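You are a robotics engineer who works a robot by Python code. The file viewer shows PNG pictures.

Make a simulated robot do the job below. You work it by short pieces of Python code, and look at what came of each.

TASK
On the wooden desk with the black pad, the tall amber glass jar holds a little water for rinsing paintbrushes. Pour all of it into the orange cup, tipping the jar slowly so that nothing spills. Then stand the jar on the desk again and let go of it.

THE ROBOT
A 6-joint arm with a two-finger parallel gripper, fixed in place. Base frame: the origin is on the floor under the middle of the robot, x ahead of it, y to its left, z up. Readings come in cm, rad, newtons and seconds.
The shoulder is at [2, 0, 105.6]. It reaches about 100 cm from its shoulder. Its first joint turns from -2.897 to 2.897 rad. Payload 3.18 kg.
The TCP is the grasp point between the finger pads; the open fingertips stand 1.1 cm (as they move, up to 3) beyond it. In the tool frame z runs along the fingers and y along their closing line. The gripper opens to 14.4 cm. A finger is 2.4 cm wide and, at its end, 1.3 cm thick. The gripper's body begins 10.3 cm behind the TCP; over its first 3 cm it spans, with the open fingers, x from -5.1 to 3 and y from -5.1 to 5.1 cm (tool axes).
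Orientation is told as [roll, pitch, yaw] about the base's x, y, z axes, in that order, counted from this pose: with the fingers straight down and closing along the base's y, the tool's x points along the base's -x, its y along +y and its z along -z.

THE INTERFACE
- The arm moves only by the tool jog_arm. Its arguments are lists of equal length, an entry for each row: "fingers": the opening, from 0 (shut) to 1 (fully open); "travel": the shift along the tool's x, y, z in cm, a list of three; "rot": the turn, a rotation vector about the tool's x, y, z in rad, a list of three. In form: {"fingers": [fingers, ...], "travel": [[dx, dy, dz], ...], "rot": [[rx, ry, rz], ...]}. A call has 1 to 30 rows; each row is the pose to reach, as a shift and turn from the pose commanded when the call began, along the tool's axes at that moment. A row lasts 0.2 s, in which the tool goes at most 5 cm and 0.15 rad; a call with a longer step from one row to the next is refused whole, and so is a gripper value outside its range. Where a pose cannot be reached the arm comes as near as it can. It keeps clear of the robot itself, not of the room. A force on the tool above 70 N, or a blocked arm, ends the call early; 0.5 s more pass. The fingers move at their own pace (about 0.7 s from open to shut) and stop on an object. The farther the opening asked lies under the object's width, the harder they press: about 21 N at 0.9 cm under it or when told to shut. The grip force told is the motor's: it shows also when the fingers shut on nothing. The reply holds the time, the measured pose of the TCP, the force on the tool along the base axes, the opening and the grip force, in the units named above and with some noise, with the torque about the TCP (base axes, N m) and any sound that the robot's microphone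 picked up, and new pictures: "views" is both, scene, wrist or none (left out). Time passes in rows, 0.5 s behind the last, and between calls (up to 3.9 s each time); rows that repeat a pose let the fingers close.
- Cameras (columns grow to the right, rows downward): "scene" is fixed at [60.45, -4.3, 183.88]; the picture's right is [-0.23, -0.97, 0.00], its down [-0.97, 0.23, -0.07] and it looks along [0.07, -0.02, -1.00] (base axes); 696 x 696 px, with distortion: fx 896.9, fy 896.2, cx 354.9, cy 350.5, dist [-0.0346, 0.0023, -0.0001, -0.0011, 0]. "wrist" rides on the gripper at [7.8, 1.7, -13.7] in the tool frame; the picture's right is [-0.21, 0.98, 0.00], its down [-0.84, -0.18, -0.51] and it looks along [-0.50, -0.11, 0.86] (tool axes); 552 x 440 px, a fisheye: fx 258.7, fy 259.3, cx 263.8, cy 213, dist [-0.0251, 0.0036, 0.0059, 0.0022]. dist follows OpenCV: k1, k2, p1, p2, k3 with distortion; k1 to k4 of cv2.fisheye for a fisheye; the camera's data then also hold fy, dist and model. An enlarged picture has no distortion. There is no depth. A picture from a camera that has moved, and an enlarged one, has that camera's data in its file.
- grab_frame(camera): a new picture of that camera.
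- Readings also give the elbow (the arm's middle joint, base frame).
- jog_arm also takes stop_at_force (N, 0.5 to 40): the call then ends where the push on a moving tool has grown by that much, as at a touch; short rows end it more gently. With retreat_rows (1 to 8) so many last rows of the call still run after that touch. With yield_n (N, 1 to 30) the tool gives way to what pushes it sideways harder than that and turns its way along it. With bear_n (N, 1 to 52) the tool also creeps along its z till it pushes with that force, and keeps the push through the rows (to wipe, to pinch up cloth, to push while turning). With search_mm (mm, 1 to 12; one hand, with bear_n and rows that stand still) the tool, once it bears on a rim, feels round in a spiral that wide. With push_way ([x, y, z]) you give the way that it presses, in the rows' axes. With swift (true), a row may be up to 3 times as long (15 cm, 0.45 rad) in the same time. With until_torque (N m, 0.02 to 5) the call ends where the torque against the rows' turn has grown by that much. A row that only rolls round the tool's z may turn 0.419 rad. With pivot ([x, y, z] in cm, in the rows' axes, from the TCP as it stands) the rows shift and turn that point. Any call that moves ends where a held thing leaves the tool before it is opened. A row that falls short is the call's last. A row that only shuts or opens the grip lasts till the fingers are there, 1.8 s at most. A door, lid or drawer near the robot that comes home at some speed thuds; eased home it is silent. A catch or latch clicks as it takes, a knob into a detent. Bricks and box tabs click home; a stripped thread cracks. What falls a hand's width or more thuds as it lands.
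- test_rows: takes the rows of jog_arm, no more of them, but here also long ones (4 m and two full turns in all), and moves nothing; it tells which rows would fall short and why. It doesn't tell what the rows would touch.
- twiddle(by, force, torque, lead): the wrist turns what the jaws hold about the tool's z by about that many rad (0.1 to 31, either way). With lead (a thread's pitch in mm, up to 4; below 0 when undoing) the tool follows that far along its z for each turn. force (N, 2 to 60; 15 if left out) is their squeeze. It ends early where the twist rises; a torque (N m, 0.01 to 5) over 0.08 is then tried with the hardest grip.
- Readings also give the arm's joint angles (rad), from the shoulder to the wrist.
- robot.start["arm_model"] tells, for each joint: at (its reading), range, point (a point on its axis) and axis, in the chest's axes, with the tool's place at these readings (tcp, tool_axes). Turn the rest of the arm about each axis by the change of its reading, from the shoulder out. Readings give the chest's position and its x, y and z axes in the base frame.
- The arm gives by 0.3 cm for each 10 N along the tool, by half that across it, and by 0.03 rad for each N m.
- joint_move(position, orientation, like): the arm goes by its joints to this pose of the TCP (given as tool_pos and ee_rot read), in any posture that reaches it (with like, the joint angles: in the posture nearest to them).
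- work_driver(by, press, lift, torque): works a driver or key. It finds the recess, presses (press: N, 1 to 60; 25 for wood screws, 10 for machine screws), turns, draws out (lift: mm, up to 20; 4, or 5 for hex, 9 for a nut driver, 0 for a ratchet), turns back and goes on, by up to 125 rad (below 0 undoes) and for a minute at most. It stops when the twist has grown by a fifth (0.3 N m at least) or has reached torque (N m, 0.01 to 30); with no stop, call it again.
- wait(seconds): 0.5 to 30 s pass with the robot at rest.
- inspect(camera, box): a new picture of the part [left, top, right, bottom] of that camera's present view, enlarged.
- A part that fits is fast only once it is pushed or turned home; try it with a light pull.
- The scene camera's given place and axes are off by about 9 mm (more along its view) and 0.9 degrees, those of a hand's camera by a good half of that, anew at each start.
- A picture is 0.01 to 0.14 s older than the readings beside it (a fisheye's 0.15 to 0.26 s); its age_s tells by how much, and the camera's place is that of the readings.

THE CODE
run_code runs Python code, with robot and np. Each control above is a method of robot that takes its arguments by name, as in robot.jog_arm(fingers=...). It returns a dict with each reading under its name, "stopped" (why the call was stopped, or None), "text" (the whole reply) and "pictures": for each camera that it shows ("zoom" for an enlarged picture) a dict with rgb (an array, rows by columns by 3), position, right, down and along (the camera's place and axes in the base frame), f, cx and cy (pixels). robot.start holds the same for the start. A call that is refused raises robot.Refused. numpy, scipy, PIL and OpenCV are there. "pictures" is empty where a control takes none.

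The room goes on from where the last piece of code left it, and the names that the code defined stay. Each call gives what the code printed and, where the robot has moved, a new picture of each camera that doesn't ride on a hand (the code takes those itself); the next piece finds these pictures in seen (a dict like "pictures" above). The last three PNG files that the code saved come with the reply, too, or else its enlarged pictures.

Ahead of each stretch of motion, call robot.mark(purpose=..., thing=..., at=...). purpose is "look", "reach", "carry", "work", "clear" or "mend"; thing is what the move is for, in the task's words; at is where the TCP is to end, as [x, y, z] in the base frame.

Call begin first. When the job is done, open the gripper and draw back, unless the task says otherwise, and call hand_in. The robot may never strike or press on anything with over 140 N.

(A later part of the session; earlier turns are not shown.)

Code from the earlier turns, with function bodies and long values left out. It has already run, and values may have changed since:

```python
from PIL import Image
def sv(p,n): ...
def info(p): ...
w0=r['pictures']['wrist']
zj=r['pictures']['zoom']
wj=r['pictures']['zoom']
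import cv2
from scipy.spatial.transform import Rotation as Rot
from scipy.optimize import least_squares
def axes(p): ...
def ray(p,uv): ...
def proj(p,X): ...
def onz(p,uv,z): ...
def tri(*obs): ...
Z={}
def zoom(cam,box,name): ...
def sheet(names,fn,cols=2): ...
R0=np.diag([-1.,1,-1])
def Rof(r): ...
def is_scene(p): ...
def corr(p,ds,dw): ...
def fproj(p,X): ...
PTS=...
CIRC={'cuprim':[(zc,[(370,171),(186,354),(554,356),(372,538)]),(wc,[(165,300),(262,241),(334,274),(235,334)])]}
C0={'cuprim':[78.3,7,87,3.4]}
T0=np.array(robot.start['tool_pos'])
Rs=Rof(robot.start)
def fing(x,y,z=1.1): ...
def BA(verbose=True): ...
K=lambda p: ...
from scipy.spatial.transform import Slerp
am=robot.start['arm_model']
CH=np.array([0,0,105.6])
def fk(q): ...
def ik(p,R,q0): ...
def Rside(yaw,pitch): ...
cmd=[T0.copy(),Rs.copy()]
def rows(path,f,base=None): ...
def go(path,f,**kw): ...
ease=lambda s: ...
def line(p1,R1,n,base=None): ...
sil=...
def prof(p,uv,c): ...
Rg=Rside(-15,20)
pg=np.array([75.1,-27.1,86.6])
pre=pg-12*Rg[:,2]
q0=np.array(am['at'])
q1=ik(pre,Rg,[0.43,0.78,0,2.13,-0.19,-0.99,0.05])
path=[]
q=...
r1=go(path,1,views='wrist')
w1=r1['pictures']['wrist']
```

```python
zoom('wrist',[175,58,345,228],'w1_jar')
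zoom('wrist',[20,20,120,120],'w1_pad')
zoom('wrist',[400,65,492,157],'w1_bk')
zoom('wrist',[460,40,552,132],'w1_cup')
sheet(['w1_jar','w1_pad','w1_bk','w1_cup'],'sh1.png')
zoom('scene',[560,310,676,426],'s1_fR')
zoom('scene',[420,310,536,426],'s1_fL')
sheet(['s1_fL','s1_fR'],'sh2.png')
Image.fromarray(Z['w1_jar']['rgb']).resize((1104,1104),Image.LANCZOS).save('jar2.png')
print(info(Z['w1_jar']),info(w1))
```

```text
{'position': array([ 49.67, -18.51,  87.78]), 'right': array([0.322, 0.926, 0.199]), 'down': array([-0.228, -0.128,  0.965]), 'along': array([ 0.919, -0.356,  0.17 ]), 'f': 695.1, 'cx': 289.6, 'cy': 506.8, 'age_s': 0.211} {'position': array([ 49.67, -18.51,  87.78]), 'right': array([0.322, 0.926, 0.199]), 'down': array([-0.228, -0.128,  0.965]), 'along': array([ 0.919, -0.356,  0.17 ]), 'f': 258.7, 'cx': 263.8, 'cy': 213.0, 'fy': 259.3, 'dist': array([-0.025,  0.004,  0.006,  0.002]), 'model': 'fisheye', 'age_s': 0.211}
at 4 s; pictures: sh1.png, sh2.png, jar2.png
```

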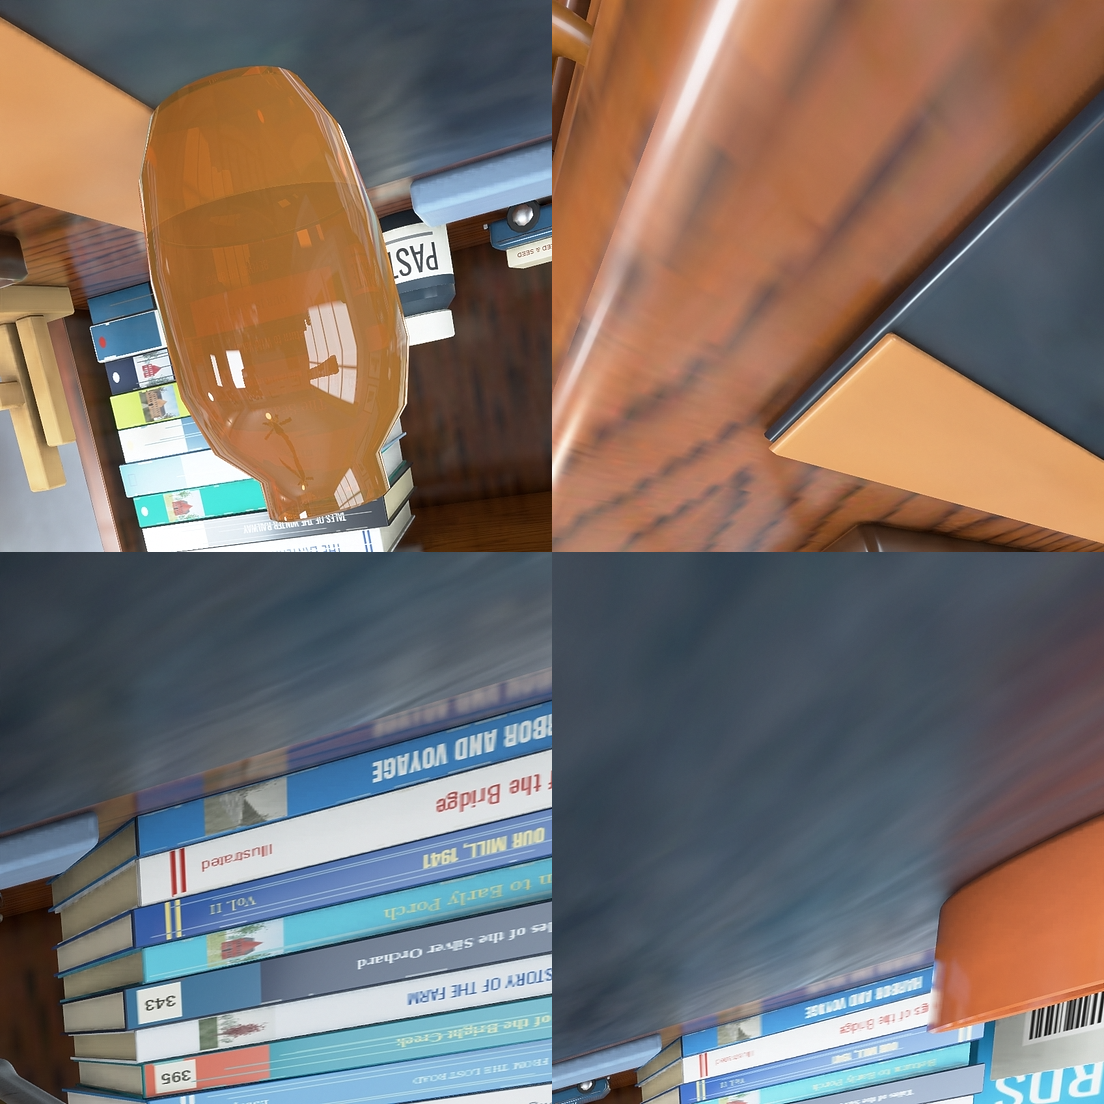

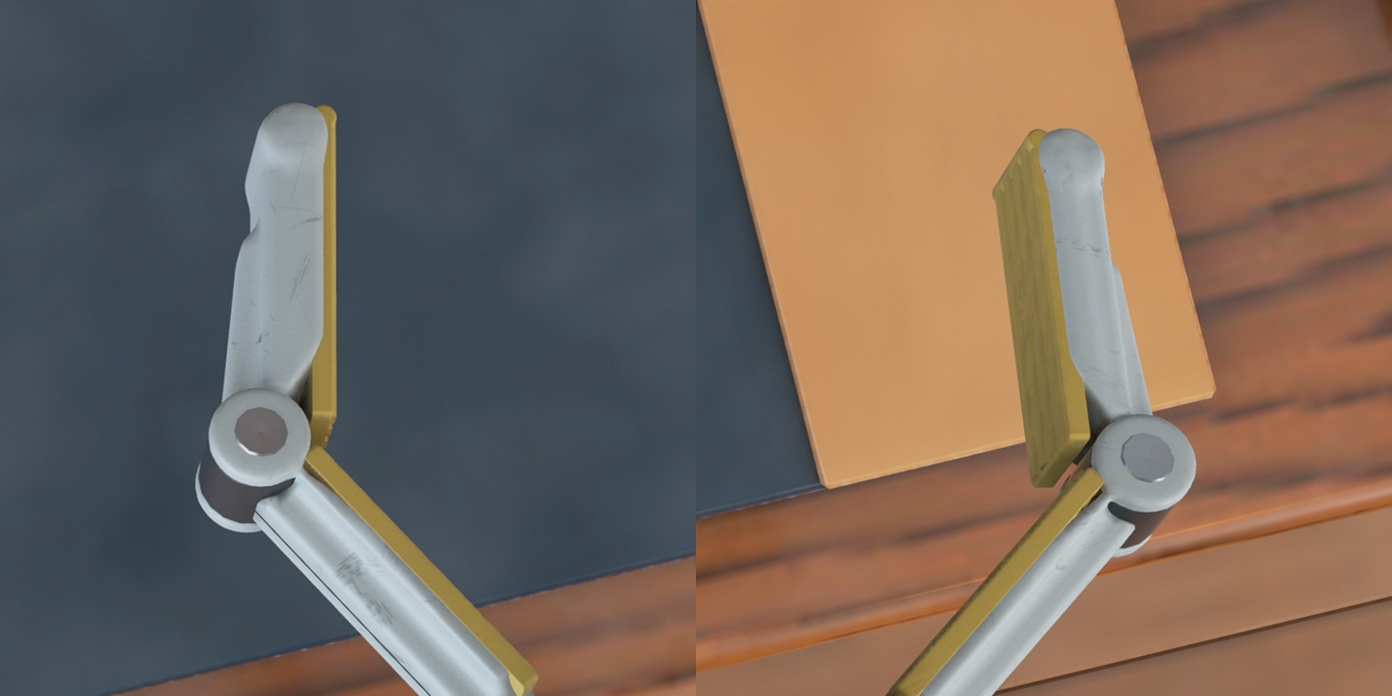

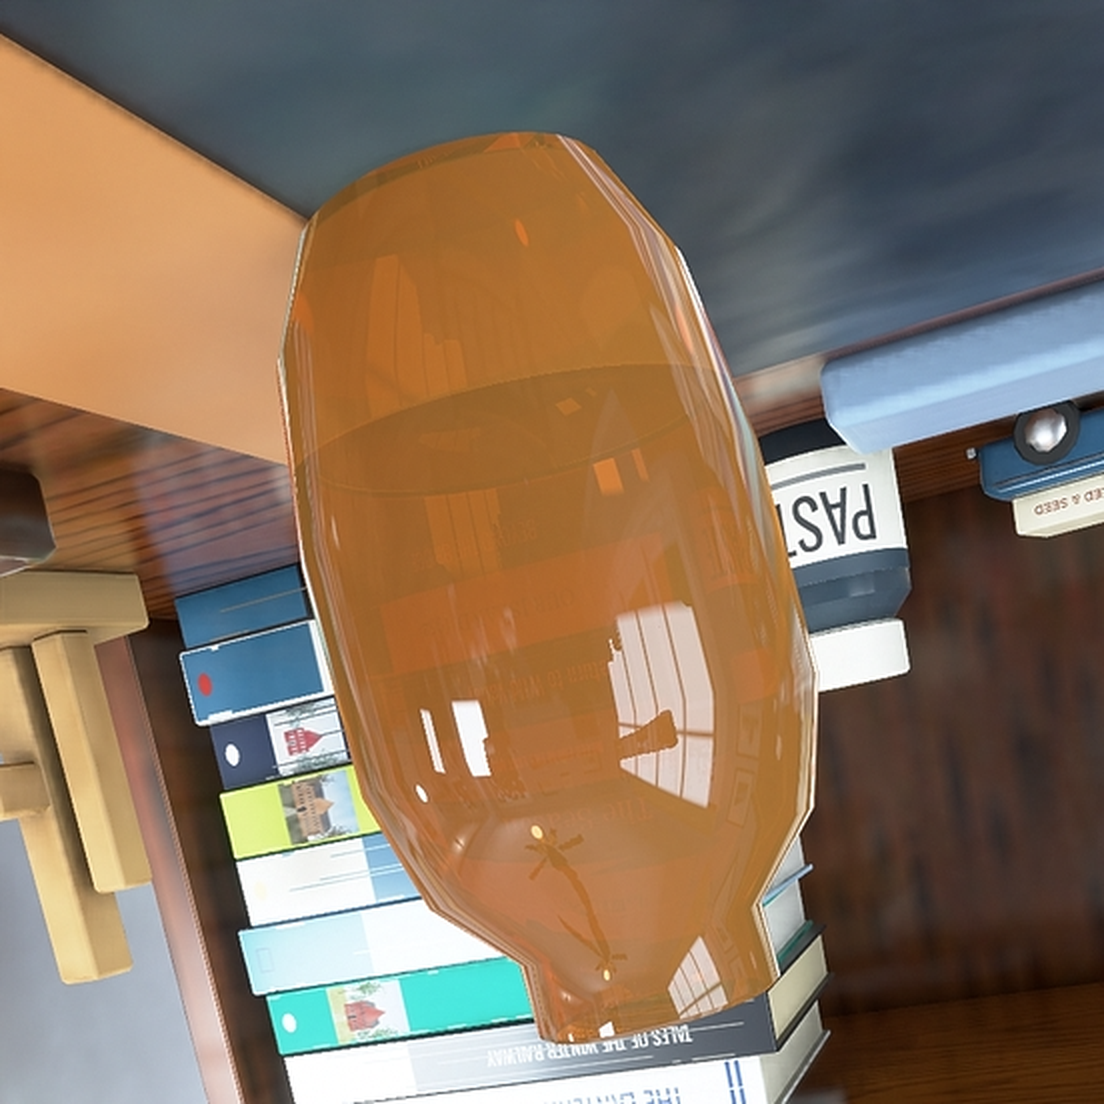

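```python
PTS['RIN']=[(Z['s1_fR'],(127,484)),(Z['w1_pad'],(338,336))]
PTS['RON']=[(Z['s1_fR'],(519,393)),(Z['w1_pad'],(220,451))]
PTS['bk'].append((Z['w1_bk'],(136,265))); PTS['bk1'].append((Z['w1_bk'],(204,246))); PTS['bk2'].append((Z['w1_bk'],(286,223)))
PTS['n343']=[(Z['s_books'],(588,166)),(Z['w1_bk'],(160,451))]
PTS['volII']=[(Z['s_books'],(587,229)),(Z['w1_bk'],(174,367))]
PTS['redII']=[(Z['s_books'],(589,257)),(Z['w1_bk'],(178,319))]
LEVEL=[['LO','LI','RIF','RIN','RON'],['bk','bk1','bk2']]
T1=np.array(r1['tool_pos']); R1=Rof(r1)
def pin_of(p,uv,f=1500.):  # raw picture -> equivalent pinhole
    c=ray(p,uv)[0]@axes(p); q={k:p[k] for k in('position','right','down','along')}; q.update(f=f,cx=0,cy=0); return q,tuple(c[:2]/c[2]*f)
TOOL=[(z_c,(130,370),T0,Rs,'tip',-1,1),(z_c,(543,270),T0,Rs,'tip',-1,-1),(Z['w0_fR'],(107,168),T0,Rs,'tip',1,1),(Z['w0_fR'],(103,322),T0,Rs,'tip',-1,1),(Z['w0_fL'],(364,105),T0,Rs,'tip',1,-1),(Z['w0_fL'],(437,240),T0,Rs,'tip',-1,-1),
(Z['s1_fL'],(335,108),T1,R1,'tip',-1,1),(Z['s1_fR'],(331,131),T1,R1,'tip',-1,-1),(Z['s1_fR'],(297,190),T1,R1,'tip',1,-1),
(Z['s1_fL'],(261,431),T1,R1,'pin',-1,1),(Z['s1_fR'],(451,458),T1,R1,'pin',-1,-1),(z_c,(80,415),T0,Rs,'pin',-1,1),(z_c,(612,286),T0,Rs,'pin',-1,-1),(Z['w0_padL'],(94,326),T0,Rs,'pin',1,1),(*pin_of(w0,(261/3-.33,821/3-.33)),T0,Rs,'pin',1,-1)]
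def BA(verbose=True):
    names=list(PTS); cn=list(CIRC)
    x0=np.r_[np.zeros(12),np.concatenate([tri(*PTS[n])[0] for n in names]),np.concatenate([C0[c] for c in cn]),[1.15,7.18,1.1,1.5,8.4,-4.5]]
    def un(x):
        P={n:x[12+3*i:15+3*i] for i,n in enumerate(names)}; o=12+3*len(names)
        return x[:6],x[6:12],P,{c:x[o+4*i:o+4*i+4] for i,c in enumerate(cn)},{'tip':x[-6:-3],'pin':x[-3:]}
    def f(x):
        ds,dw,P,C,fo=un(x); res=[ds/np.array([.6,.6,1.2,.01,.01,.01]),dw/np.array([.35,.35,.7,.006,.006,.006]),(fo['tip']-[1.15,7.18,1.1])/np.array([.1,.1,.4])]
        for n in names:
            for p,uv in PTS[n]:
                dist=(P[n]-p['position'])@p['along']
                res.append((fproj(corr(p,ds,dw),P[n])[0]-uv)/(2.5 if is_scene(p) else np.hypot(2,.06*p['f']/dist)))
        for c in cn:
            for p,uv in CIRC[c]:
                q=corr(p,ds,dw); X=onz(q,uv,C[c][2]); v=X[:,:2]-C[c][:2]; rr=np.linalg.norm(v,axis=1); u=v/rr[:,None]
                Y=np.c_[C[c][:2]+u*C[c][3],X[:,2]]; a=fproj(q,Y); t=fproj(q,Y+.01*np.c_[-u[:,1],u[:,0],0*rr])-a; t/=np.linalg.norm(t,axis=1)[:,None]
                e=np.array(uv)-a; res.append((e[:,0]*t[:,1]-e[:,1]*t[:,0])/2.5)
        for p,uv,T,R,k,sx,sy in TOOL: res.append((fproj(corr(p,ds,dw),T+R@(fo[k]*[sx,sy,1]))[0]-uv)/(4 if is_scene(p) else 7))
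        for L in LEVEL:
            z=np.array([P[n][2] for n in L]); res.append((z-z.mean())/.04)
        res.append([(P['RIF'][2]-P['bk'][2]-.5)/.2])
        return np.concatenate(res)
    s=least_squares(f,x0); ds,dw,P,C,fo=un(s.x); sd=np.sqrt(np.diag(np.linalg.inv(s.jac.T@s.jac))); sds,sdw,sP,sC,_=un(sd)
    if verbose:
        print('cost',s.cost,len(s.fun),'max',abs(s.fun).max(),abs(s.fun).argmax()); print('ds',ds,'dw',dw,'fo',fo)
        for n in P: print(n,P[n],sP[n])
        for n in C: print(n,C[n],sC[n])
    return ds,dw,P,C
ds,dw,P,C=BA()
silL=np.array([(305,225),(278,360),(303,580),(366,803),(433,910),(520,965),(541,1038)])/2
silR=np.array([(597,152),(682,250),(762,445),(818,682),(812,812),(762,905),(780,980)])/2
for z in [92,93,94]:
    X=onz(K(zj),[(398,286),(260,286),(535,286),(283,286),(516,286)],z); print(z,X[0],np.linalg.norm(X[1]-X[2]),np.linalg.norm(X[3]-X[4]))
c=onz(K(zj),[(398,286)],93)[0][:2]
print(np.c_[prof(K(Z['w1_jar']),silL,c),prof(K(Z['w1_jar']),silR,c)])
print(prof(K(wj),sil,c))
print('cup',prof(K(Z['w1_cup']),[(388,356),(377,478)],C['cuprim'][:2]))
```

```text
cost 18.569466366474536 112 max 1.9634876423532546 8
ds [-0.004 -0.857  0.57   0.001 -0.013  0.011] dw [-0.105  0.285  1.374 -0.006  0.003  0.006] fo {'tip': array([1.18 , 7.198, 0.7  ]), 'pin': array([ 1.338,  8.604, -5.364])}
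LO [58.214 34.462 78.984] [0.115 0.21  0.152]
LI [58.133 26.567 78.98 ] [0.113 0.176 0.152]
RIF [ 91.621 -29.556  78.983] [0.279 0.101 0.15 ]
bk [99.093 -1.215 78.681] [0.28  0.127 0.154]
bk1 [99.299  2.042 78.686] [0.277 0.138 0.156]
bk2 [99.502  5.91  78.69 ] [0.274 0.152 0.156]
RIN [ 57.881 -29.346  78.962] [0.139 0.106 0.148]
RON [ 57.861 -37.179  78.971] [0.149 0.142 0.147]
n343 [99.744 -0.355 89.924] [0.262 0.137 0.173]
volII [99.392  0.433 85.078] [0.269 0.138 0.177]
redII [99.343  0.729 82.395] [0.274 0.139 0.182]
cuprim [79.943  7.383 85.988  3.391] [0.179 0.12  0.158 0.027]
92 [ 74.997 -26.889  92.   ] 4.736278621905281 4.012878541861564
93 [ 74.848 -26.643  93.   ] 4.684442768917464 3.9689598878381642
94 [ 74.698 -26.398  94.   ] 4.632606915929651 3.925041233814764
[[-3.342 78.912  1.619 78.739]
 [-4.267 80.913  2.69  80.548]
 [-4.692 84.416  3.42  83.841]
 [-4.513 88.257  3.663 87.839]
 [-3.791 90.335  3.182 90.007]
 [-2.482 91.657  2.029 91.474]
 [-2.391 93.059  2.102 92.881]]
[[-3.316 79.119]
 [-3.989 80.927]
 [-4.25  82.981]
 [-4.42  85.289]
 [-4.371 88.601]
 [-3.518 90.994]
 [-2.244 92.047]
 [-2.235 92.455]
 [ 0.913 78.05 ]
 [ 2.012 79.152]
 [ 2.815 80.646]
 [ 3.496 83.522]
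 [ 3.853 87.16 ]
 [ 3.424 90.358]
 [ 2.462 91.474]]
cup [[-3.239 79.339]
 [-3.306 85.867]]
at 4 s; pictures: none, as the robot has not moved
```

```python
PROF=np.array([(2.48,0),(3.48,1.9),(4.06,5.3),(4.09,9.25),(3.49,11.35),(2.255,12.75),(2.25,14.15)])
def basis(a):
    a=a/np.linalg.norm(a); u=np.cross(a,[1,0,0]); u/=np.linalg.norm(u); return a,u,np.cross(a,u)
def ring(c,a,r,n=72):
    a,u,v=basis(np.array(a,float)); t=np.linspace(0,2*np.pi,n,endpoint=False); return c+r*(np.outer(np.cos(t),u)+np.outer(np.sin(t),v))
def rayaxis(p,uv,b,a):
    d=ray(p,uv); o=p['position']; n=np.cross(d,a); nn=np.linalg.norm(n,axis=1); r=((b-o)@n.T)/nn
    h=np.einsum('ij,ij->i',np.cross(b-o,d),n)/nn**2; return r,h
def fj(x):
    b=x[:3]; a=np.r_[x[3:5],1]; a/=np.linalg.norm(a); q=K(Z['w1_jar'])
    rl,hl=rayaxis(q,silL,b,a); rr,hr=rayaxis(q,silR,b,a)
    res=[(rl+rr)/.05,[((hl[-1]+hr[-1])/2-14.15)/.05]]
    res.append((fproj(K(zj),b+14.15*a)[0]-[402,283])/3)
    # outline in the scene zoom
    U=np.vstack([fproj(K(zj),ring(b+h*a,a,r*x[5])) for r,h in PROF])
    res.append((np.r_[U.min(0),U.max(0)]-[115,106,597,588])/2)
    return np.concatenate(res)
s=least_squares(fj,[75,-27.5,78.8,0,.05,1]); print(s.x,s.fun)
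jb=s.x[:3]; ja=np.r_[s.x[3:5],1]; ja/=np.linalg.norm(ja)
def overlay(p,curves,fn=None):
    im=p['rgb'].copy()
    for X in curves: cv2.polylines(im,[np.round(proj(K(p),X)*16).astype(np.int32)],True,(0,255,0),1,cv2.LINE_AA,4)
    if fn: Image.fromarray(im).save(fn)
    return im
cur=[ring(jb+h*ja,ja,r) for r,h in PROF]
overlay(zj,cur,'o1.png'); Image.fromarray(np.hstack([overlay(Z['w1_jar'],cur),overlay(wj,cur)])).save('o2.png')
print('water',rayaxis(K(Z['w1_jar']),np.array([(303,462),(712,378)])/2,jb,ja))
p=zoom('scene',[480,420,630,570],'s1_body')
overlay(p,[ring(T1+R1@[7.8,1.7,-13.7],R1@[-.5,-.11,.86],r) for r in(.2,2)],'o3.png');
```

```text
[ 74.922 -27.603  78.835  -0.004   0.056   1.009] [ 0.905 -0.286 -1.287 -0.928 -0.438 -0.139  0.215  0.478  1.557  0.091  0.67   0.28   0.993 -0.095]
water (array([-3.594,  3.523]), array([3.441, 3.926]))
at 4 s; pictures: o1.png, o2.png, o3.png
```

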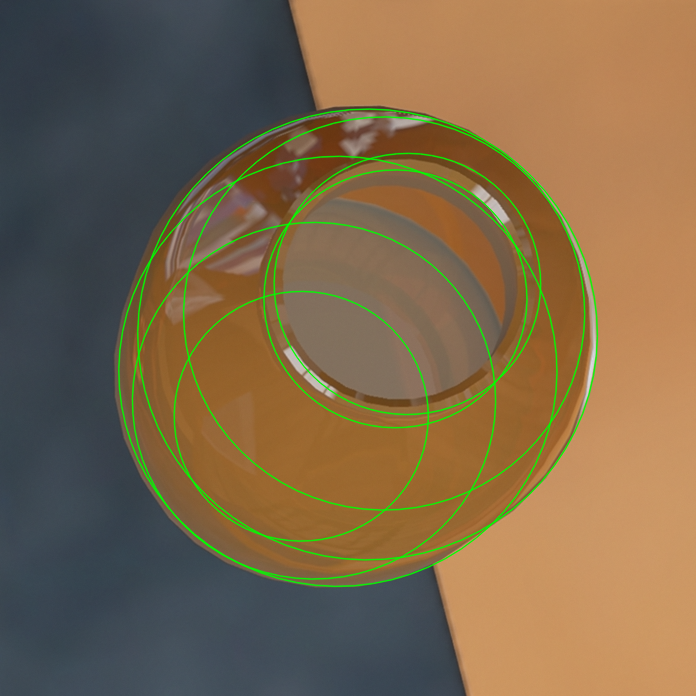

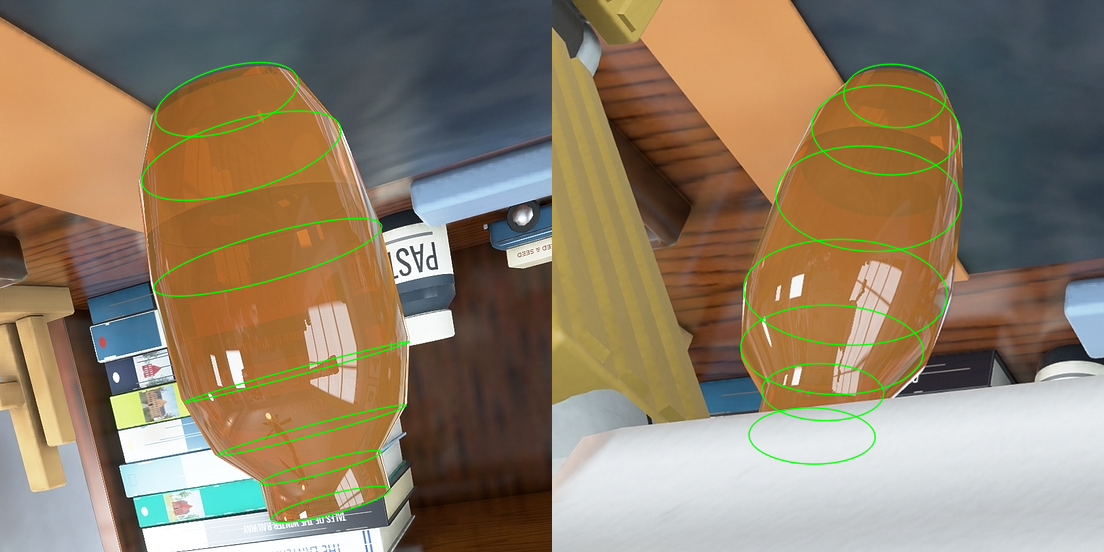

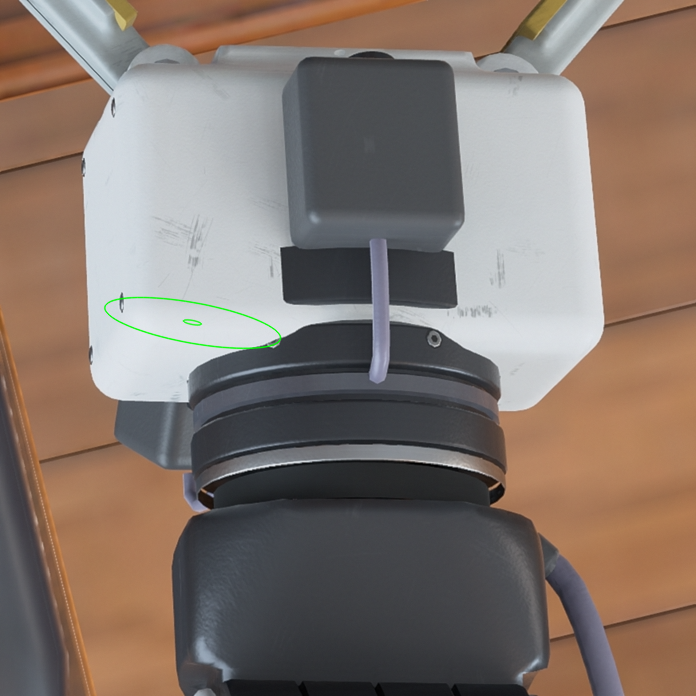

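```python
ja=np.array([-0.002,0.052,1]); ja/=np.linalg.norm(ja)
Rt=Rot.from_rotvec(np.cross([0,0,1],ja)).as_matrix()
Rg2=Rt@Rside(-15,24); pg=np.array([74.88,-27.19,86.2])+0.1*Rg2[:,2]
path=line(pg,Rg2,9); f=list(np.linspace(1,.74,10)[1:])
path+= [(pg,Rg2)]*4; f+=[.64,.57,.45,.45]
print(robot.test_rows(**rows(path,f))['text'])
robot.mark(purpose='reach',thing='tall amber glass jar',at=pg.tolist())
r2=go(path,f,views='wrist'); w2=r2['pictures']['wrist']
cur=[ring(jb+h*ja,ja,r) for r,h in PROF]
Image.fromarray(np.hstack([w2['rgb'],overlay(w2,cur)])).resize((1656,660),Image.LANCZOS).save('w2b.png')
p=zoom('scene',[470,180,620,330],'s2_jar'); overlay(p,cur,'o1.png');
```

```text
every row is in reach
time_s: 7.4
tool_pos: [74.84, -27.14, 86.1]
ee_rot: [-0.127, -1.167, -0.149]
force: [0.0, 0.6, -0.8]
mean force: [0.24, 0.41, -0.3]
ft_torque: [-0.04, -0.02, 0.01]
width: 8.22
gripper_force: 20.4
joint angles: [0.389, 0.972, 0.0, 1.695, -0.147, -0.7, 0.019]
elbow: [34.37, -13.35, 124.56]
joints allow a turn about the tool's z of: [2.967, -2.967]
chest position: [0.05, 0.04, 105.57]
chest axes: [[1.0, 0.0, 0.0], [0.0, 1.0, 0.0], [0.0, 0.0, 1.0]]
stopped None cmd [ 74.968 -27.216  86.161] rot err [-0.001 -0.002 -0.004]
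at 7 s; pictures: scene, w2b.png, o1.png
```

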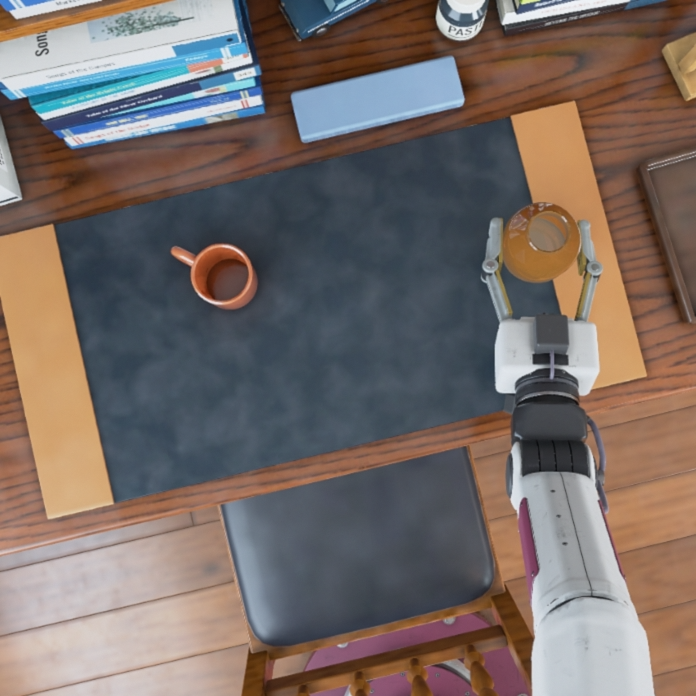

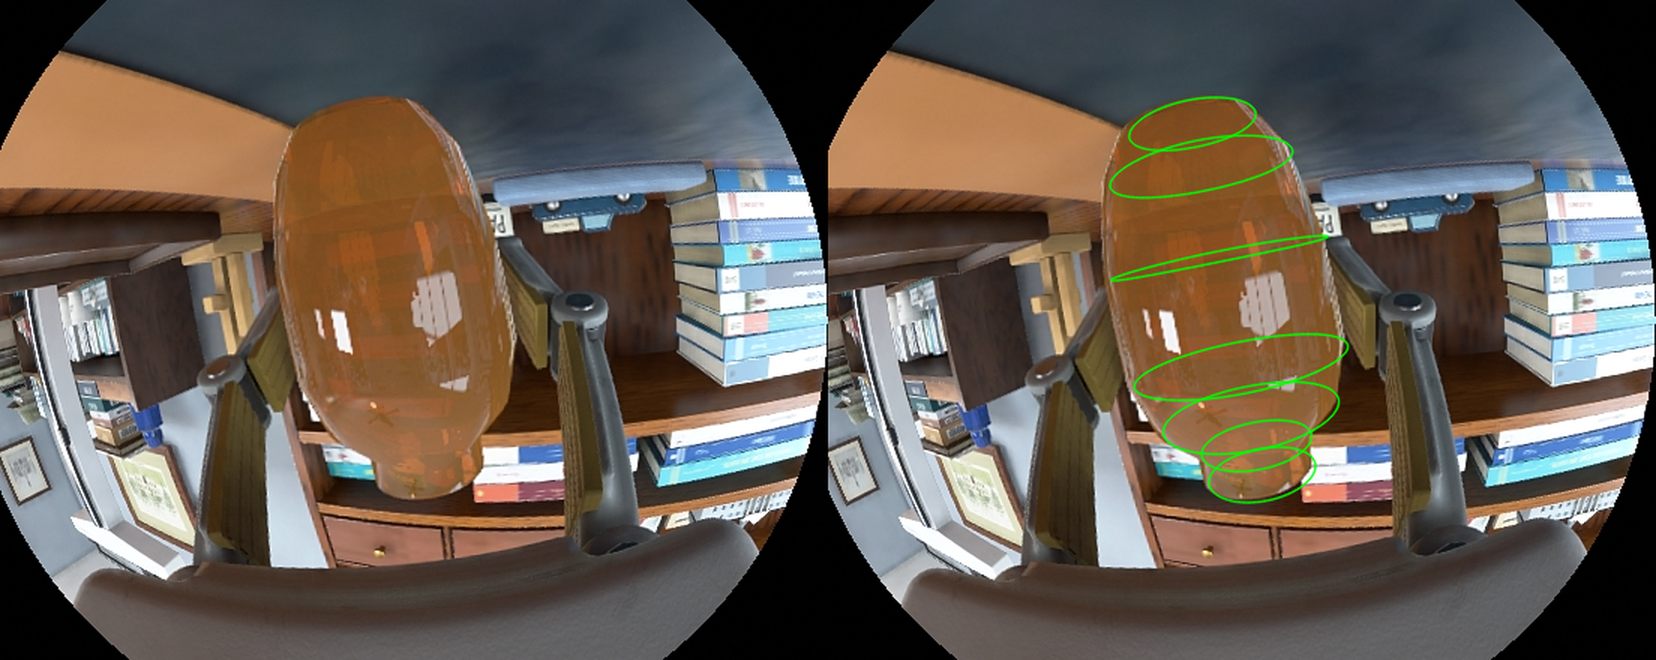

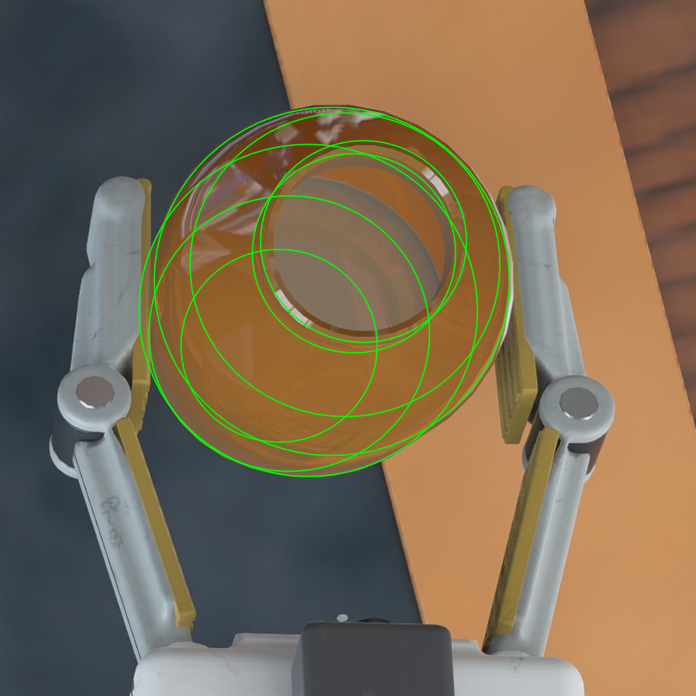

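```python
T2=np.array(r2['tool_pos']); R2=Rof(r2)
a_t=Rside(0,24).T@[0,0,1.]; b_t=R2.T@(jb-T2); print(b_t,a_t); b_t[1]=0
# retained volume
g=np.mgrid[-4:4:.1,-4:4:.1,.35:14.15:.1].reshape(3,-1).T+.05; ins=np.hypot(g[:,0],g[:,1])<np.interp(g[:,2],PROF[:,1],PROF[:,0])-.27; G=g[ins]
V0=(G[:,2]<3.7).sum()*1e-3; print('V0',V0)
def vol(th):
    t=np.radians(th); return ((G[:,2]-14.15)*np.cos(t)-(G[:,0]-1.98)*np.sin(t)<0).sum()*1e-3 if th<90 else ((G[:,2]-12.75)*np.cos(t)-(G[:,0]-1.98)*np.sin(t)<0)[G[:,2]<12.75].sum()*1e-3
print([(t,round(float(vol(t)))) for t in range(65,141,5)])
cup=C['cuprim'][:3].copy(); HY=5; PSI=28; UP=np.array([0,0,1.])
dvec=np.array([-np.sin(np.radians(HY)),np.cos(np.radians(HY)),0])
from scipy.interpolate import PchipInterpolator as PC
sL=PC([55,65,78,90,105,120,150],[-2.6,-1.7,-1.1,-1.0,-.9,-.8,-.8]); zL=PC([55,65,78,90,105,120,150],[4.0,3.3,2.6,2.0,1.4,1.1,1.1])
def Rp(th,yaw=HY+PSI): return Rot.from_rotvec(np.cross(UP,dvec)*np.radians(th)).as_matrix()@Rside(yaw,24)
OFF=np.zeros(3)
def pour(th):
    R=Rp(th); t=np.radians(th); n=np.cos(t)*dvec-np.sin(t)*UP
    L=cup+OFF+sL(th)*dvec+zL(th)*UP
    return L-2.25*n-R@(b_t+14.15*a_t),R
def box(lo,hi,n=7): return np.stack(np.meshgrid(*[np.linspace(l,h,n) for l,h in zip(lo,hi)]),-1).reshape(-1,3)
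def parts():
    hs=np.linspace(0,14.15,60)
    return {'jar':np.vstack([ring(b_t+h*a_t,a_t,np.interp(h,PROF[:,1],PROF[:,0]),48) for h in hs]),
    'fing':np.vstack([box([-1.3,4.1,-3],[1.3,5.9,2.8])*[1,s,1] for s in(1,-1)]+[box([-1.5,3,-10],[1.5,6.6,-2.8])*[1,s,1] for s in(1,-1)]),
    'body':box([-5.1,-5.1,-17],[3,5.1,-10.3]),'cam':box([3,-.5,-18],[11.2,4.2,-12]),'wrist':box([-5,-5,-31],[5,5,-17])}
PT=parts()
def clear(p,R):
    o={}
    for k,X in PT.items():
        W=p+X@R.T; dr=np.maximum(np.linalg.norm(W[:,:2]-cup[:2],axis=1)-3.4,0); dz=np.maximum(W[:,2]-cup[2],0)
        o[k]=(round(float(np.hypot(dr,dz).min()),1),round(float(W[:,2].min()-79),1))
    return o
q=np.array(r2['joint angles'])
def smooth(s): s=np.clip(s,0,1); return s*s*(3-2*s)
def carry(s,p0,Rb,th=62):
    p1,Rr=pour(th); u=smooth((s-.08)/.92); w=smooth((s-.2)/.8)
    p=p0+(p1-p0)*u; p[2]=p0[2]+(p1[2]-p0[2])*smooth(s/.3)+2.5*np.sin(np.pi*np.clip(s,0,1)**.8)**2
    return p,Slerp([0,1],Rot.from_matrix([Rb,Rr]))(w).as_matrix()
cpath=[carry(k/26,cmd[0],cmd[1]) for k in range(1,27)]
for p,R in cpath[1::2]:
    q=ik(p,R,q); print(p.round(1),round(np.degrees(np.arccos((R@a_t)[2]))),q.round(2),clear(p,R))
for th in range(65,151,10):
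    p,R=pour(th); q=ik(p,R,q); print(th,p.round(1),q.round(2),clear(p,R))
print(robot.test_rows(**rows(cpath[1::2]+[pour(t) for t in range(70,151,5)],.45))['text'])
```

```text
[ 6.621 -0.063  3.024] [-0.914  0.    -0.407]
V0 100.572
[(65, 335), (70, 290), (75, 236), (80, 178), (85, 123), (90, 72), (95, 42), (100, 22), (105, 11), (110, 6), (115, 3), (120, 1), (125, 0), (130, 0), (135, 0), (140, 0)]
[ 75.  -27.2  86.9] 3 [ 0.39  0.95  0.    1.7  -0.16 -0.68  0.03] {'jar': (27.5, 0.5), 'fing': (24.7, 5.3), 'body': (26.9, 8.9), 'cam': (28.2, 2.1), 'wrist': (29.0, 9.7)}
[ 75.1 -26.7  88.3] 3 [ 0.38  0.92  0.    1.71 -0.15 -0.66  0.02] {'jar': (27.1, 1.9), 'fing': (24.3, 6.7), 'body': (26.6, 10.3), 'cam': (27.9, 3.5), 'wrist': (28.9, 11.1)}
[ 75.4 -25.4  89.7] 3 [ 0.36  0.89  0.    1.72 -0.11 -0.64  0.  ] {'jar': (25.8, 3.3), 'fing': (23.1, 8.1), 'body': (25.5, 11.7), 'cam': (26.8, 4.9), 'wrist': (28.0, 12.5)}
[ 75.8 -23.3  90.5] 6 [ 0.32  0.87  0.    1.74 -0.08 -0.63 -0.07] {'jar': (23.8, 4.0), 'fing': (21.2, 8.6), 'body': (24.0, 12.3), 'cam': (25.4, 5.6), 'wrist': (26.8, 13.1)}
[ 76.4 -20.7  90.7] 11 [ 0.28  0.86  0.    1.74 -0.06 -0.61 -0.18] {'jar': (21.2, 4.1), 'fing': (18.8, 8.3), 'body': (22.0, 12.3), 'cam': (23.6, 5.8), 'wrist': (25.3, 13.2)}
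[ 77.1 -17.7  90.7] 18 [ 0.24  0.85  0.    1.74 -0.03 -0.59 -0.33] {'jar': (18.1, 4.0), 'fing': (15.8, 7.6), 'body': (19.6, 11.9), 'cam': (21.8, 5.9), 'wrist': (23.4, 13.1)}
[ 77.8 -14.5  90.5] 26 [ 0.19  0.85  0.    1.73 -0.01 -0.55 -0.5 ] {'jar': (14.7, 3.9), 'fing': (12.7, 6.7), 'body': (16.8, 11.5), 'cam': (19.9, 6.2), 'wrist': (21.2, 12.9)}
[ 78.5 -11.3  90.1] 35 [ 0.14  0.85  0.    1.71  0.02 -0.5  -0.69] {'jar': (11.4, 3.7), 'fing': (9.8, 5.6), 'body': (14.0, 11.0), 'cam': (18.1, 6.6), 'wrist': (19.1, 12.8)}
[79.2 -8.3 89.6] 43 [ 0.1   0.86  0.    1.68  0.07 -0.45 -0.89] {'jar': (8.1, 3.5), 'fing': (7.4, 4.6), 'body': (11.6, 10.6), 'cam': (16.5, 7.3), 'wrist': (17.2, 12.9)}
[79.8 -5.7 89.1] 51 [ 0.05  0.87  0.    1.65  0.14 -0.4  -1.1 ] {'jar': (5.2, 3.5), 'fing': (5.3, 3.8), 'body': (9.8, 10.4), 'cam': (15.0, 8.2), 'wrist': (15.9, 13.1)}
[80.2 -3.5 88.6] 57 [ 0.02  0.88  0.    1.61  0.22 -0.35 -1.29] {'jar': (2.9, 3.5), 'fing': (3.7, 3.2), 'body': (8.6, 10.3), 'cam': (13.8, 9.0), 'wrist': (15.0, 13.4)}
[80.6 -2.1 88.4] 61 [-0.    0.89  0.    1.59  0.3  -0.32 -1.44] {'jar': (1.5, 3.6), 'fing': (2.7, 2.8), 'body': (8.0, 10.4), 'cam': (13.1, 9.7), 'wrist': (14.5, 13.6)}
[80.7 -1.6 88.3] 62 [-0.01  0.89  0.    1.58  0.33 -0.3  -1.49] {'jar': (1.1, 3.6), 'fing': (2.4, 2.7), 'body': (7.8, 10.4), 'cam': (12.8, 9.9), 'wrist': (14.4, 13.8)}
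65 [80.7 -1.5 88.5] [-0.03  0.89  0.    1.58  0.45 -0.33 -1.64] {'jar': (1.0, 4.0), 'fing': (2.5, 2.9), 'body': (7.6, 10.5), 'cam': (12.7, 10.4), 'wrist': (14.2, 13.9)}
75 [80.6 -1.  89.2] [-0.08  0.9   0.    1.59  0.71 -0.44 -2.  ] {'jar': (0.8, 5.4), 'fing': (2.9, 3.6), 'body': (7.1, 11.0), 'cam': (12.5, 12.2), 'wrist': (13.7, 14.5)}
85 [80.6 -0.7 89.9] [-0.13  0.91  0.    1.58  0.85 -0.56 -2.23] {'jar': (0.8, 6.7), 'fing': (3.3, 4.3), 'body': (6.6, 10.6), 'cam': (12.4, 13.1), 'wrist': (13.2, 13.8)}
95 [80.5 -0.2 90.6] [-0.17  0.93  0.    1.57  0.92 -0.69 -2.41] {'jar': (0.9, 7.4), 'fing': (3.5, 5.0), 'body': (6.3, 9.8), 'cam': (12.3, 13.5), 'wrist': (12.7, 12.5)}
105 [80.5  0.5 91.4] [-0.21  0.97  0.    1.56  0.96 -0.82 -2.55] {'jar': (1.1, 7.9), 'fing': (3.7, 5.9), 'body': (6.0, 9.1), 'cam': (12.2, 13.8), 'wrist': (12.4, 11.3)}
115 [80.4  1.3 92.1] [-0.25  1.01  0.    1.53  0.97 -0.95 -2.68] {'jar': (1.1, 8.1), 'fing': (3.8, 7.1), 'body': (5.7, 8.4), 'cam': (12.1, 14.0), 'wrist': (12.1, 10.0)}
125 [80.3  2.3 92.9] [-0.28  1.05  0.    1.51  0.96 -1.07 -2.8 ] {'jar': (1.1, 8.1), 'fing': (4.1, 8.4), 'body': (5.5, 8.0), 'cam': (12.1, 14.3), 'wrist': (11.9, 8.9)}
135 [80.2  3.3 93.6] [-0.3   1.09  0.    1.48  0.94 -1.19 -2.92] {'jar': (1.1, 8.1), 'fing': (4.4, 9.3), 'body': (5.4, 7.6), 'cam': (12.0, 14.5), 'wrist': (11.8, 7.8)}
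145 [80.1  4.5 94. ] [-0.32  1.14  0.    1.45  0.9  -1.3  -3.03] {'jar': (1.1, 8.1), 'fing': (4.7, 9.5), 'body': (5.2, 6.6), 'cam': (12.0, 13.9), 'wrist': (11.6, 5.5)}
would fall short: row 30 (row 30: joint 6 at its end (1 is at the shoulder); short by 0.8 cm and 0.087 rad; no clear posture reaches the last pose from here; it does with the tool turned by [-0.087, -0.087, 0.227] rad about the base axes)
at 7 s; pictures: scene
```

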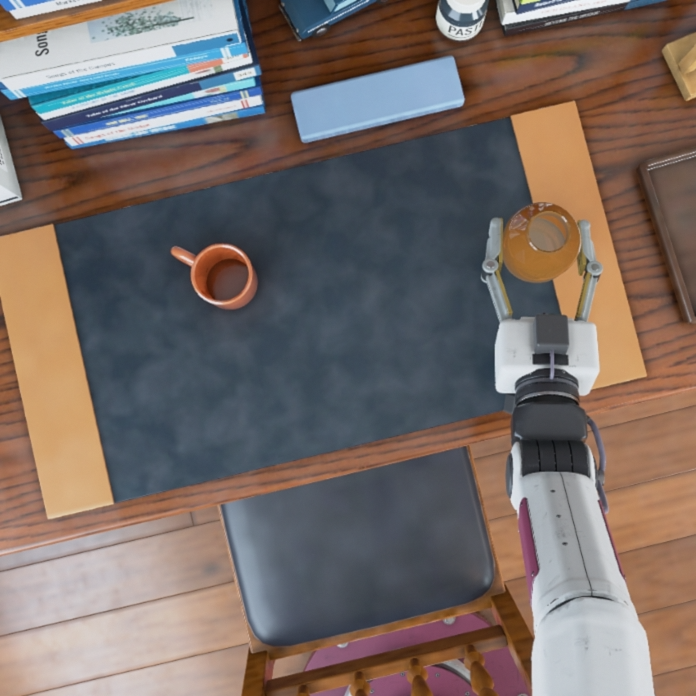

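```python
def setp(hy,psi):
    global HY,PSI,dvec
    HY,PSI=hy,psi; dvec=np.array([-np.sin(np.radians(HY)),np.cos(np.radians(HY)),0])
def Rp(th): return Rot.from_rotvec(np.cross(UP,dvec)*np.radians(th)).as_matrix()@Rside(HY+np.interp(th,[60,145],PSI),24)
for hy,psi in [(15,(25,25)),(25,(25,25)),(20,(10,30)),(25,(5,30)),(25,(10,35)),(30,(5,30)),(15,(10,40))]:
    setp(hy,psi); q=np.array(r2['joint angles']); Q=[]
    for p,R in [carry(k/13,cmd[0],cmd[1],65) for k in range(1,14)]+[pour(t) for t in range(75,146,10)]:
        q=ik(p,R,q); Q.append(q)
    Q=np.array(Q); print(hy,psi,'at65',Q[12].round(2),'end',Q[-1].round(2),'min|j6|',abs(Q[:,5]).min().round(2),'travel',abs(np.diff(Q,axis=0)).sum(0).round(2),clear(p,R)['wrist'],clear(p,R)['body'])
```

```text
15 (25, 25) at65 [ 0.03  0.92  0.    1.55 -0.12 -0.35 -1.21] end [-0.24  1.11  0.    1.58  0.58 -1.3  -2.84] min|j6| 0.35 travel [0.63 0.34 0.   0.33 0.89 1.27 2.86] (11.5, 4.7) (5.1, 6.2)
25 (25, 25) at65 [ 0.08  0.96  0.    1.46 -0.72 -0.36 -0.76] end [-0.16  1.09  0.    1.64  0.32 -1.29 -2.72] min|j6| 0.36 travel [0.55 0.34 0.   0.5  1.73 1.26 2.75] (11.5, 4.7) (5.1, 6.2)
20 (10, 30) at65 [ 0.03  0.99  0.    1.6  -0.1  -0.68 -1.18] end [-0.23  1.09  0.    1.59  0.57 -1.25 -2.86] min|j6| 0.64 travel [0.62 0.31 0.   0.26 0.88 0.76 2.89] (11.7, 6.0) (5.3, 6.9)
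25 (5, 30) at65 [ 0.05  1.03  0.    1.58 -0.2  -0.78 -1.1 ] end [-0.2   1.08  0.    1.63  0.44 -1.24 -2.8 ] min|j6| 0.64 travel [0.59 0.33 0.   0.29 0.93 0.72 2.83] (11.7, 6.0) (5.3, 6.9)
25 (10, 35) at65 [ 0.07  1.    0.    1.56 -0.29 -0.66 -1.07] end [-0.23  1.06  0.    1.6   0.56 -1.19 -2.9 ] min|j6| 0.64 travel [0.62 0.33 0.   0.32 1.16 0.76 2.92] (11.8, 7.3) (5.5, 7.6)
30 (5, 30) at65 [ 0.09  1.05  0.    1.53 -0.37 -0.76 -1.  ] end [-0.16  1.07  0.    1.65  0.3  -1.24 -2.74] min|j6| 0.64 travel [0.55 0.34 0.   0.37 1.08 0.75 2.77] (11.7, 6.0) (5.3, 6.9)
15 (10, 40) at65 [-0.    0.98  0.    1.63  0.08 -0.69 -1.28] end [-0.31  1.1   0.    1.46  0.94 -1.19 -3.15] min|j6| 0.64 travel [0.71 0.36 0.   0.34 1.1  0.67 3.18] (12.0, 8.4) (5.7, 8.2)
at 7 s; pictures: none, as the robot has not moved
```

```python
setp(20,(12,30))
def carry(s,p0,Rb,th=62):
    p1,Rr=pour(th); u=smooth((s-.1)/.9); w=smooth((s-.2)/.8)
    p=p0+(p1-p0)*u; p[2]=p0[2]+(p1[2]-p0[2])*smooth(s/.25)+3.5*np.sin(np.pi*np.clip(s,0,1)**.8)**2
    return p,Slerp([0,1],Rot.from_matrix([Rb,Rr]))(w).as_matrix()
cpath=[carry(k/25,cmd[0],cmd[1]) for k in range(1,26)]
for p,R in cpath[-5::2]+[pour(t) for t in (75,85,95,110,130,145)]: print(p.round(1),clear(p,R))
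t=robot.test_rows(**rows(cpath[::2]+[pour(t) for t in range(70,146,5)],.45))['text']; print(t)
assert 'every row' in t
robot.mark(purpose='carry',thing='tall amber glass jar to the orange cup',at=cpath[-1][0].tolist())
r3=go(cpath,.45,views='wrist'); w3=r3['pictures']['wrist']
def curves(r):
    T=np.array(r['tool_pos']); R=Rof(r)
    return [ring(T+R@(b_t+h*a_t),R@a_t,rr) for rr,h in PROF]+[ring(cup,UP,3.39)]
def show(r):
    w=robot.grab_frame(camera='wrist')['pictures']['wrist']; cur=curves(r)
    Image.fromarray(np.hstack([w['rgb'],overlay(w,cur)])).resize((1656,660),Image.LANCZOS).save('wv.png')
    p=zoom('scene',[165,175,385,395],'s'); Image.fromarray(np.hstack([p['rgb'],overlay(p,cur)])).save('sv.png')
    u=proj(K(w),cup+[0,0,.5])[0]; u=np.clip(u,65,[552-65,440-65]); p=zoom('wrist',[u[0]-65,u[1]-65,u[0]+65,u[1]+65],'w'); Image.fromarray(np.hstack([p['rgb'],overlay(p,cur[-3:])])).save('wz.png')
show(r3)
```

```text
[82.3 -3.3 88.8] {'jar': (3.1, 3.7), 'fing': (3.3, 3.4), 'body': (7.3, 7.9), 'cam': (12.6, 5.5), 'wrist': (13.6, 9.4)}
[82.8 -1.7 88.4] {'jar': (1.6, 3.6), 'fing': (2.2, 2.9), 'body': (6.3, 7.6), 'cam': (11.5, 5.9), 'wrist': (12.8, 9.4)}
[83.  -1.1 88.3] {'jar': (1.1, 3.6), 'fing': (1.8, 2.7), 'body': (6.0, 7.6), 'cam': (11.2, 6.1), 'wrist': (12.5, 9.4)}
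[82.8 -0.5 89.2] {'jar': (0.8, 5.4), 'fing': (2.4, 3.5), 'body': (5.7, 8.5), 'cam': (11.3, 8.8), 'wrist': (12.3, 10.5)}
[82.6 -0.2 89.9] {'jar': (0.8, 6.7), 'fing': (2.8, 4.4), 'body': (5.6, 9.0), 'cam': (11.4, 10.7), 'wrist': (12.2, 11.1)}
[82.5  0.2 90.6] {'jar': (0.9, 7.4), 'fing': (3.1, 5.1), 'body': (5.5, 8.5), 'cam': (11.6, 11.5), 'wrist': (12.0, 10.4)}
[82.1  1.2 91.7] {'jar': (1.2, 8.0), 'fing': (3.5, 6.5), 'body': (5.5, 7.9), 'cam': (11.7, 12.8), 'wrist': (11.9, 9.3)}
[81.5  3.  93.3] {'jar': (1.1, 8.1), 'fing': (4.2, 8.8), 'body': (5.4, 7.6), 'cam': (12.0, 14.2), 'wrist': (11.8, 8.1)}
[80.9  4.7 94. ] {'jar': (1.1, 8.1), 'fing': (4.8, 9.7), 'body': (5.3, 6.9), 'cam': (12.1, 14.3), 'wrist': (11.7, 6.0)}
every row is in reach
time_s: 12.9
tool_pos: [82.95, -1.17, 88.06]
ee_rot: [-1.173, -0.361, 1.482]
force: [1.0, 1.0, -3.0]
ft_torque: [0.05, 0.05, 0.02]
width: 8.22
gripper_force: 20.7
joint angles: [0.045, 0.988, 0.0, 1.585, -0.162, -0.635, -1.089]
elbow: [37.11, -1.59, 124.08]
joints allow a turn about the tool's z of: [4.014, -1.92]
chest position: [0.06, 0.04, 105.57]
chest axes: [[1.0, 0.0, -0.0001], [0.0, 1.0, 0.0], [0.0001, 0.0, 1.0]]
stopped None cmd [82.974 -1.142 88.255] rot err [ 0.002 -0.002 -0.   ]
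at 13 s; pictures: scene, wv.png, sv.png, wz.png
```

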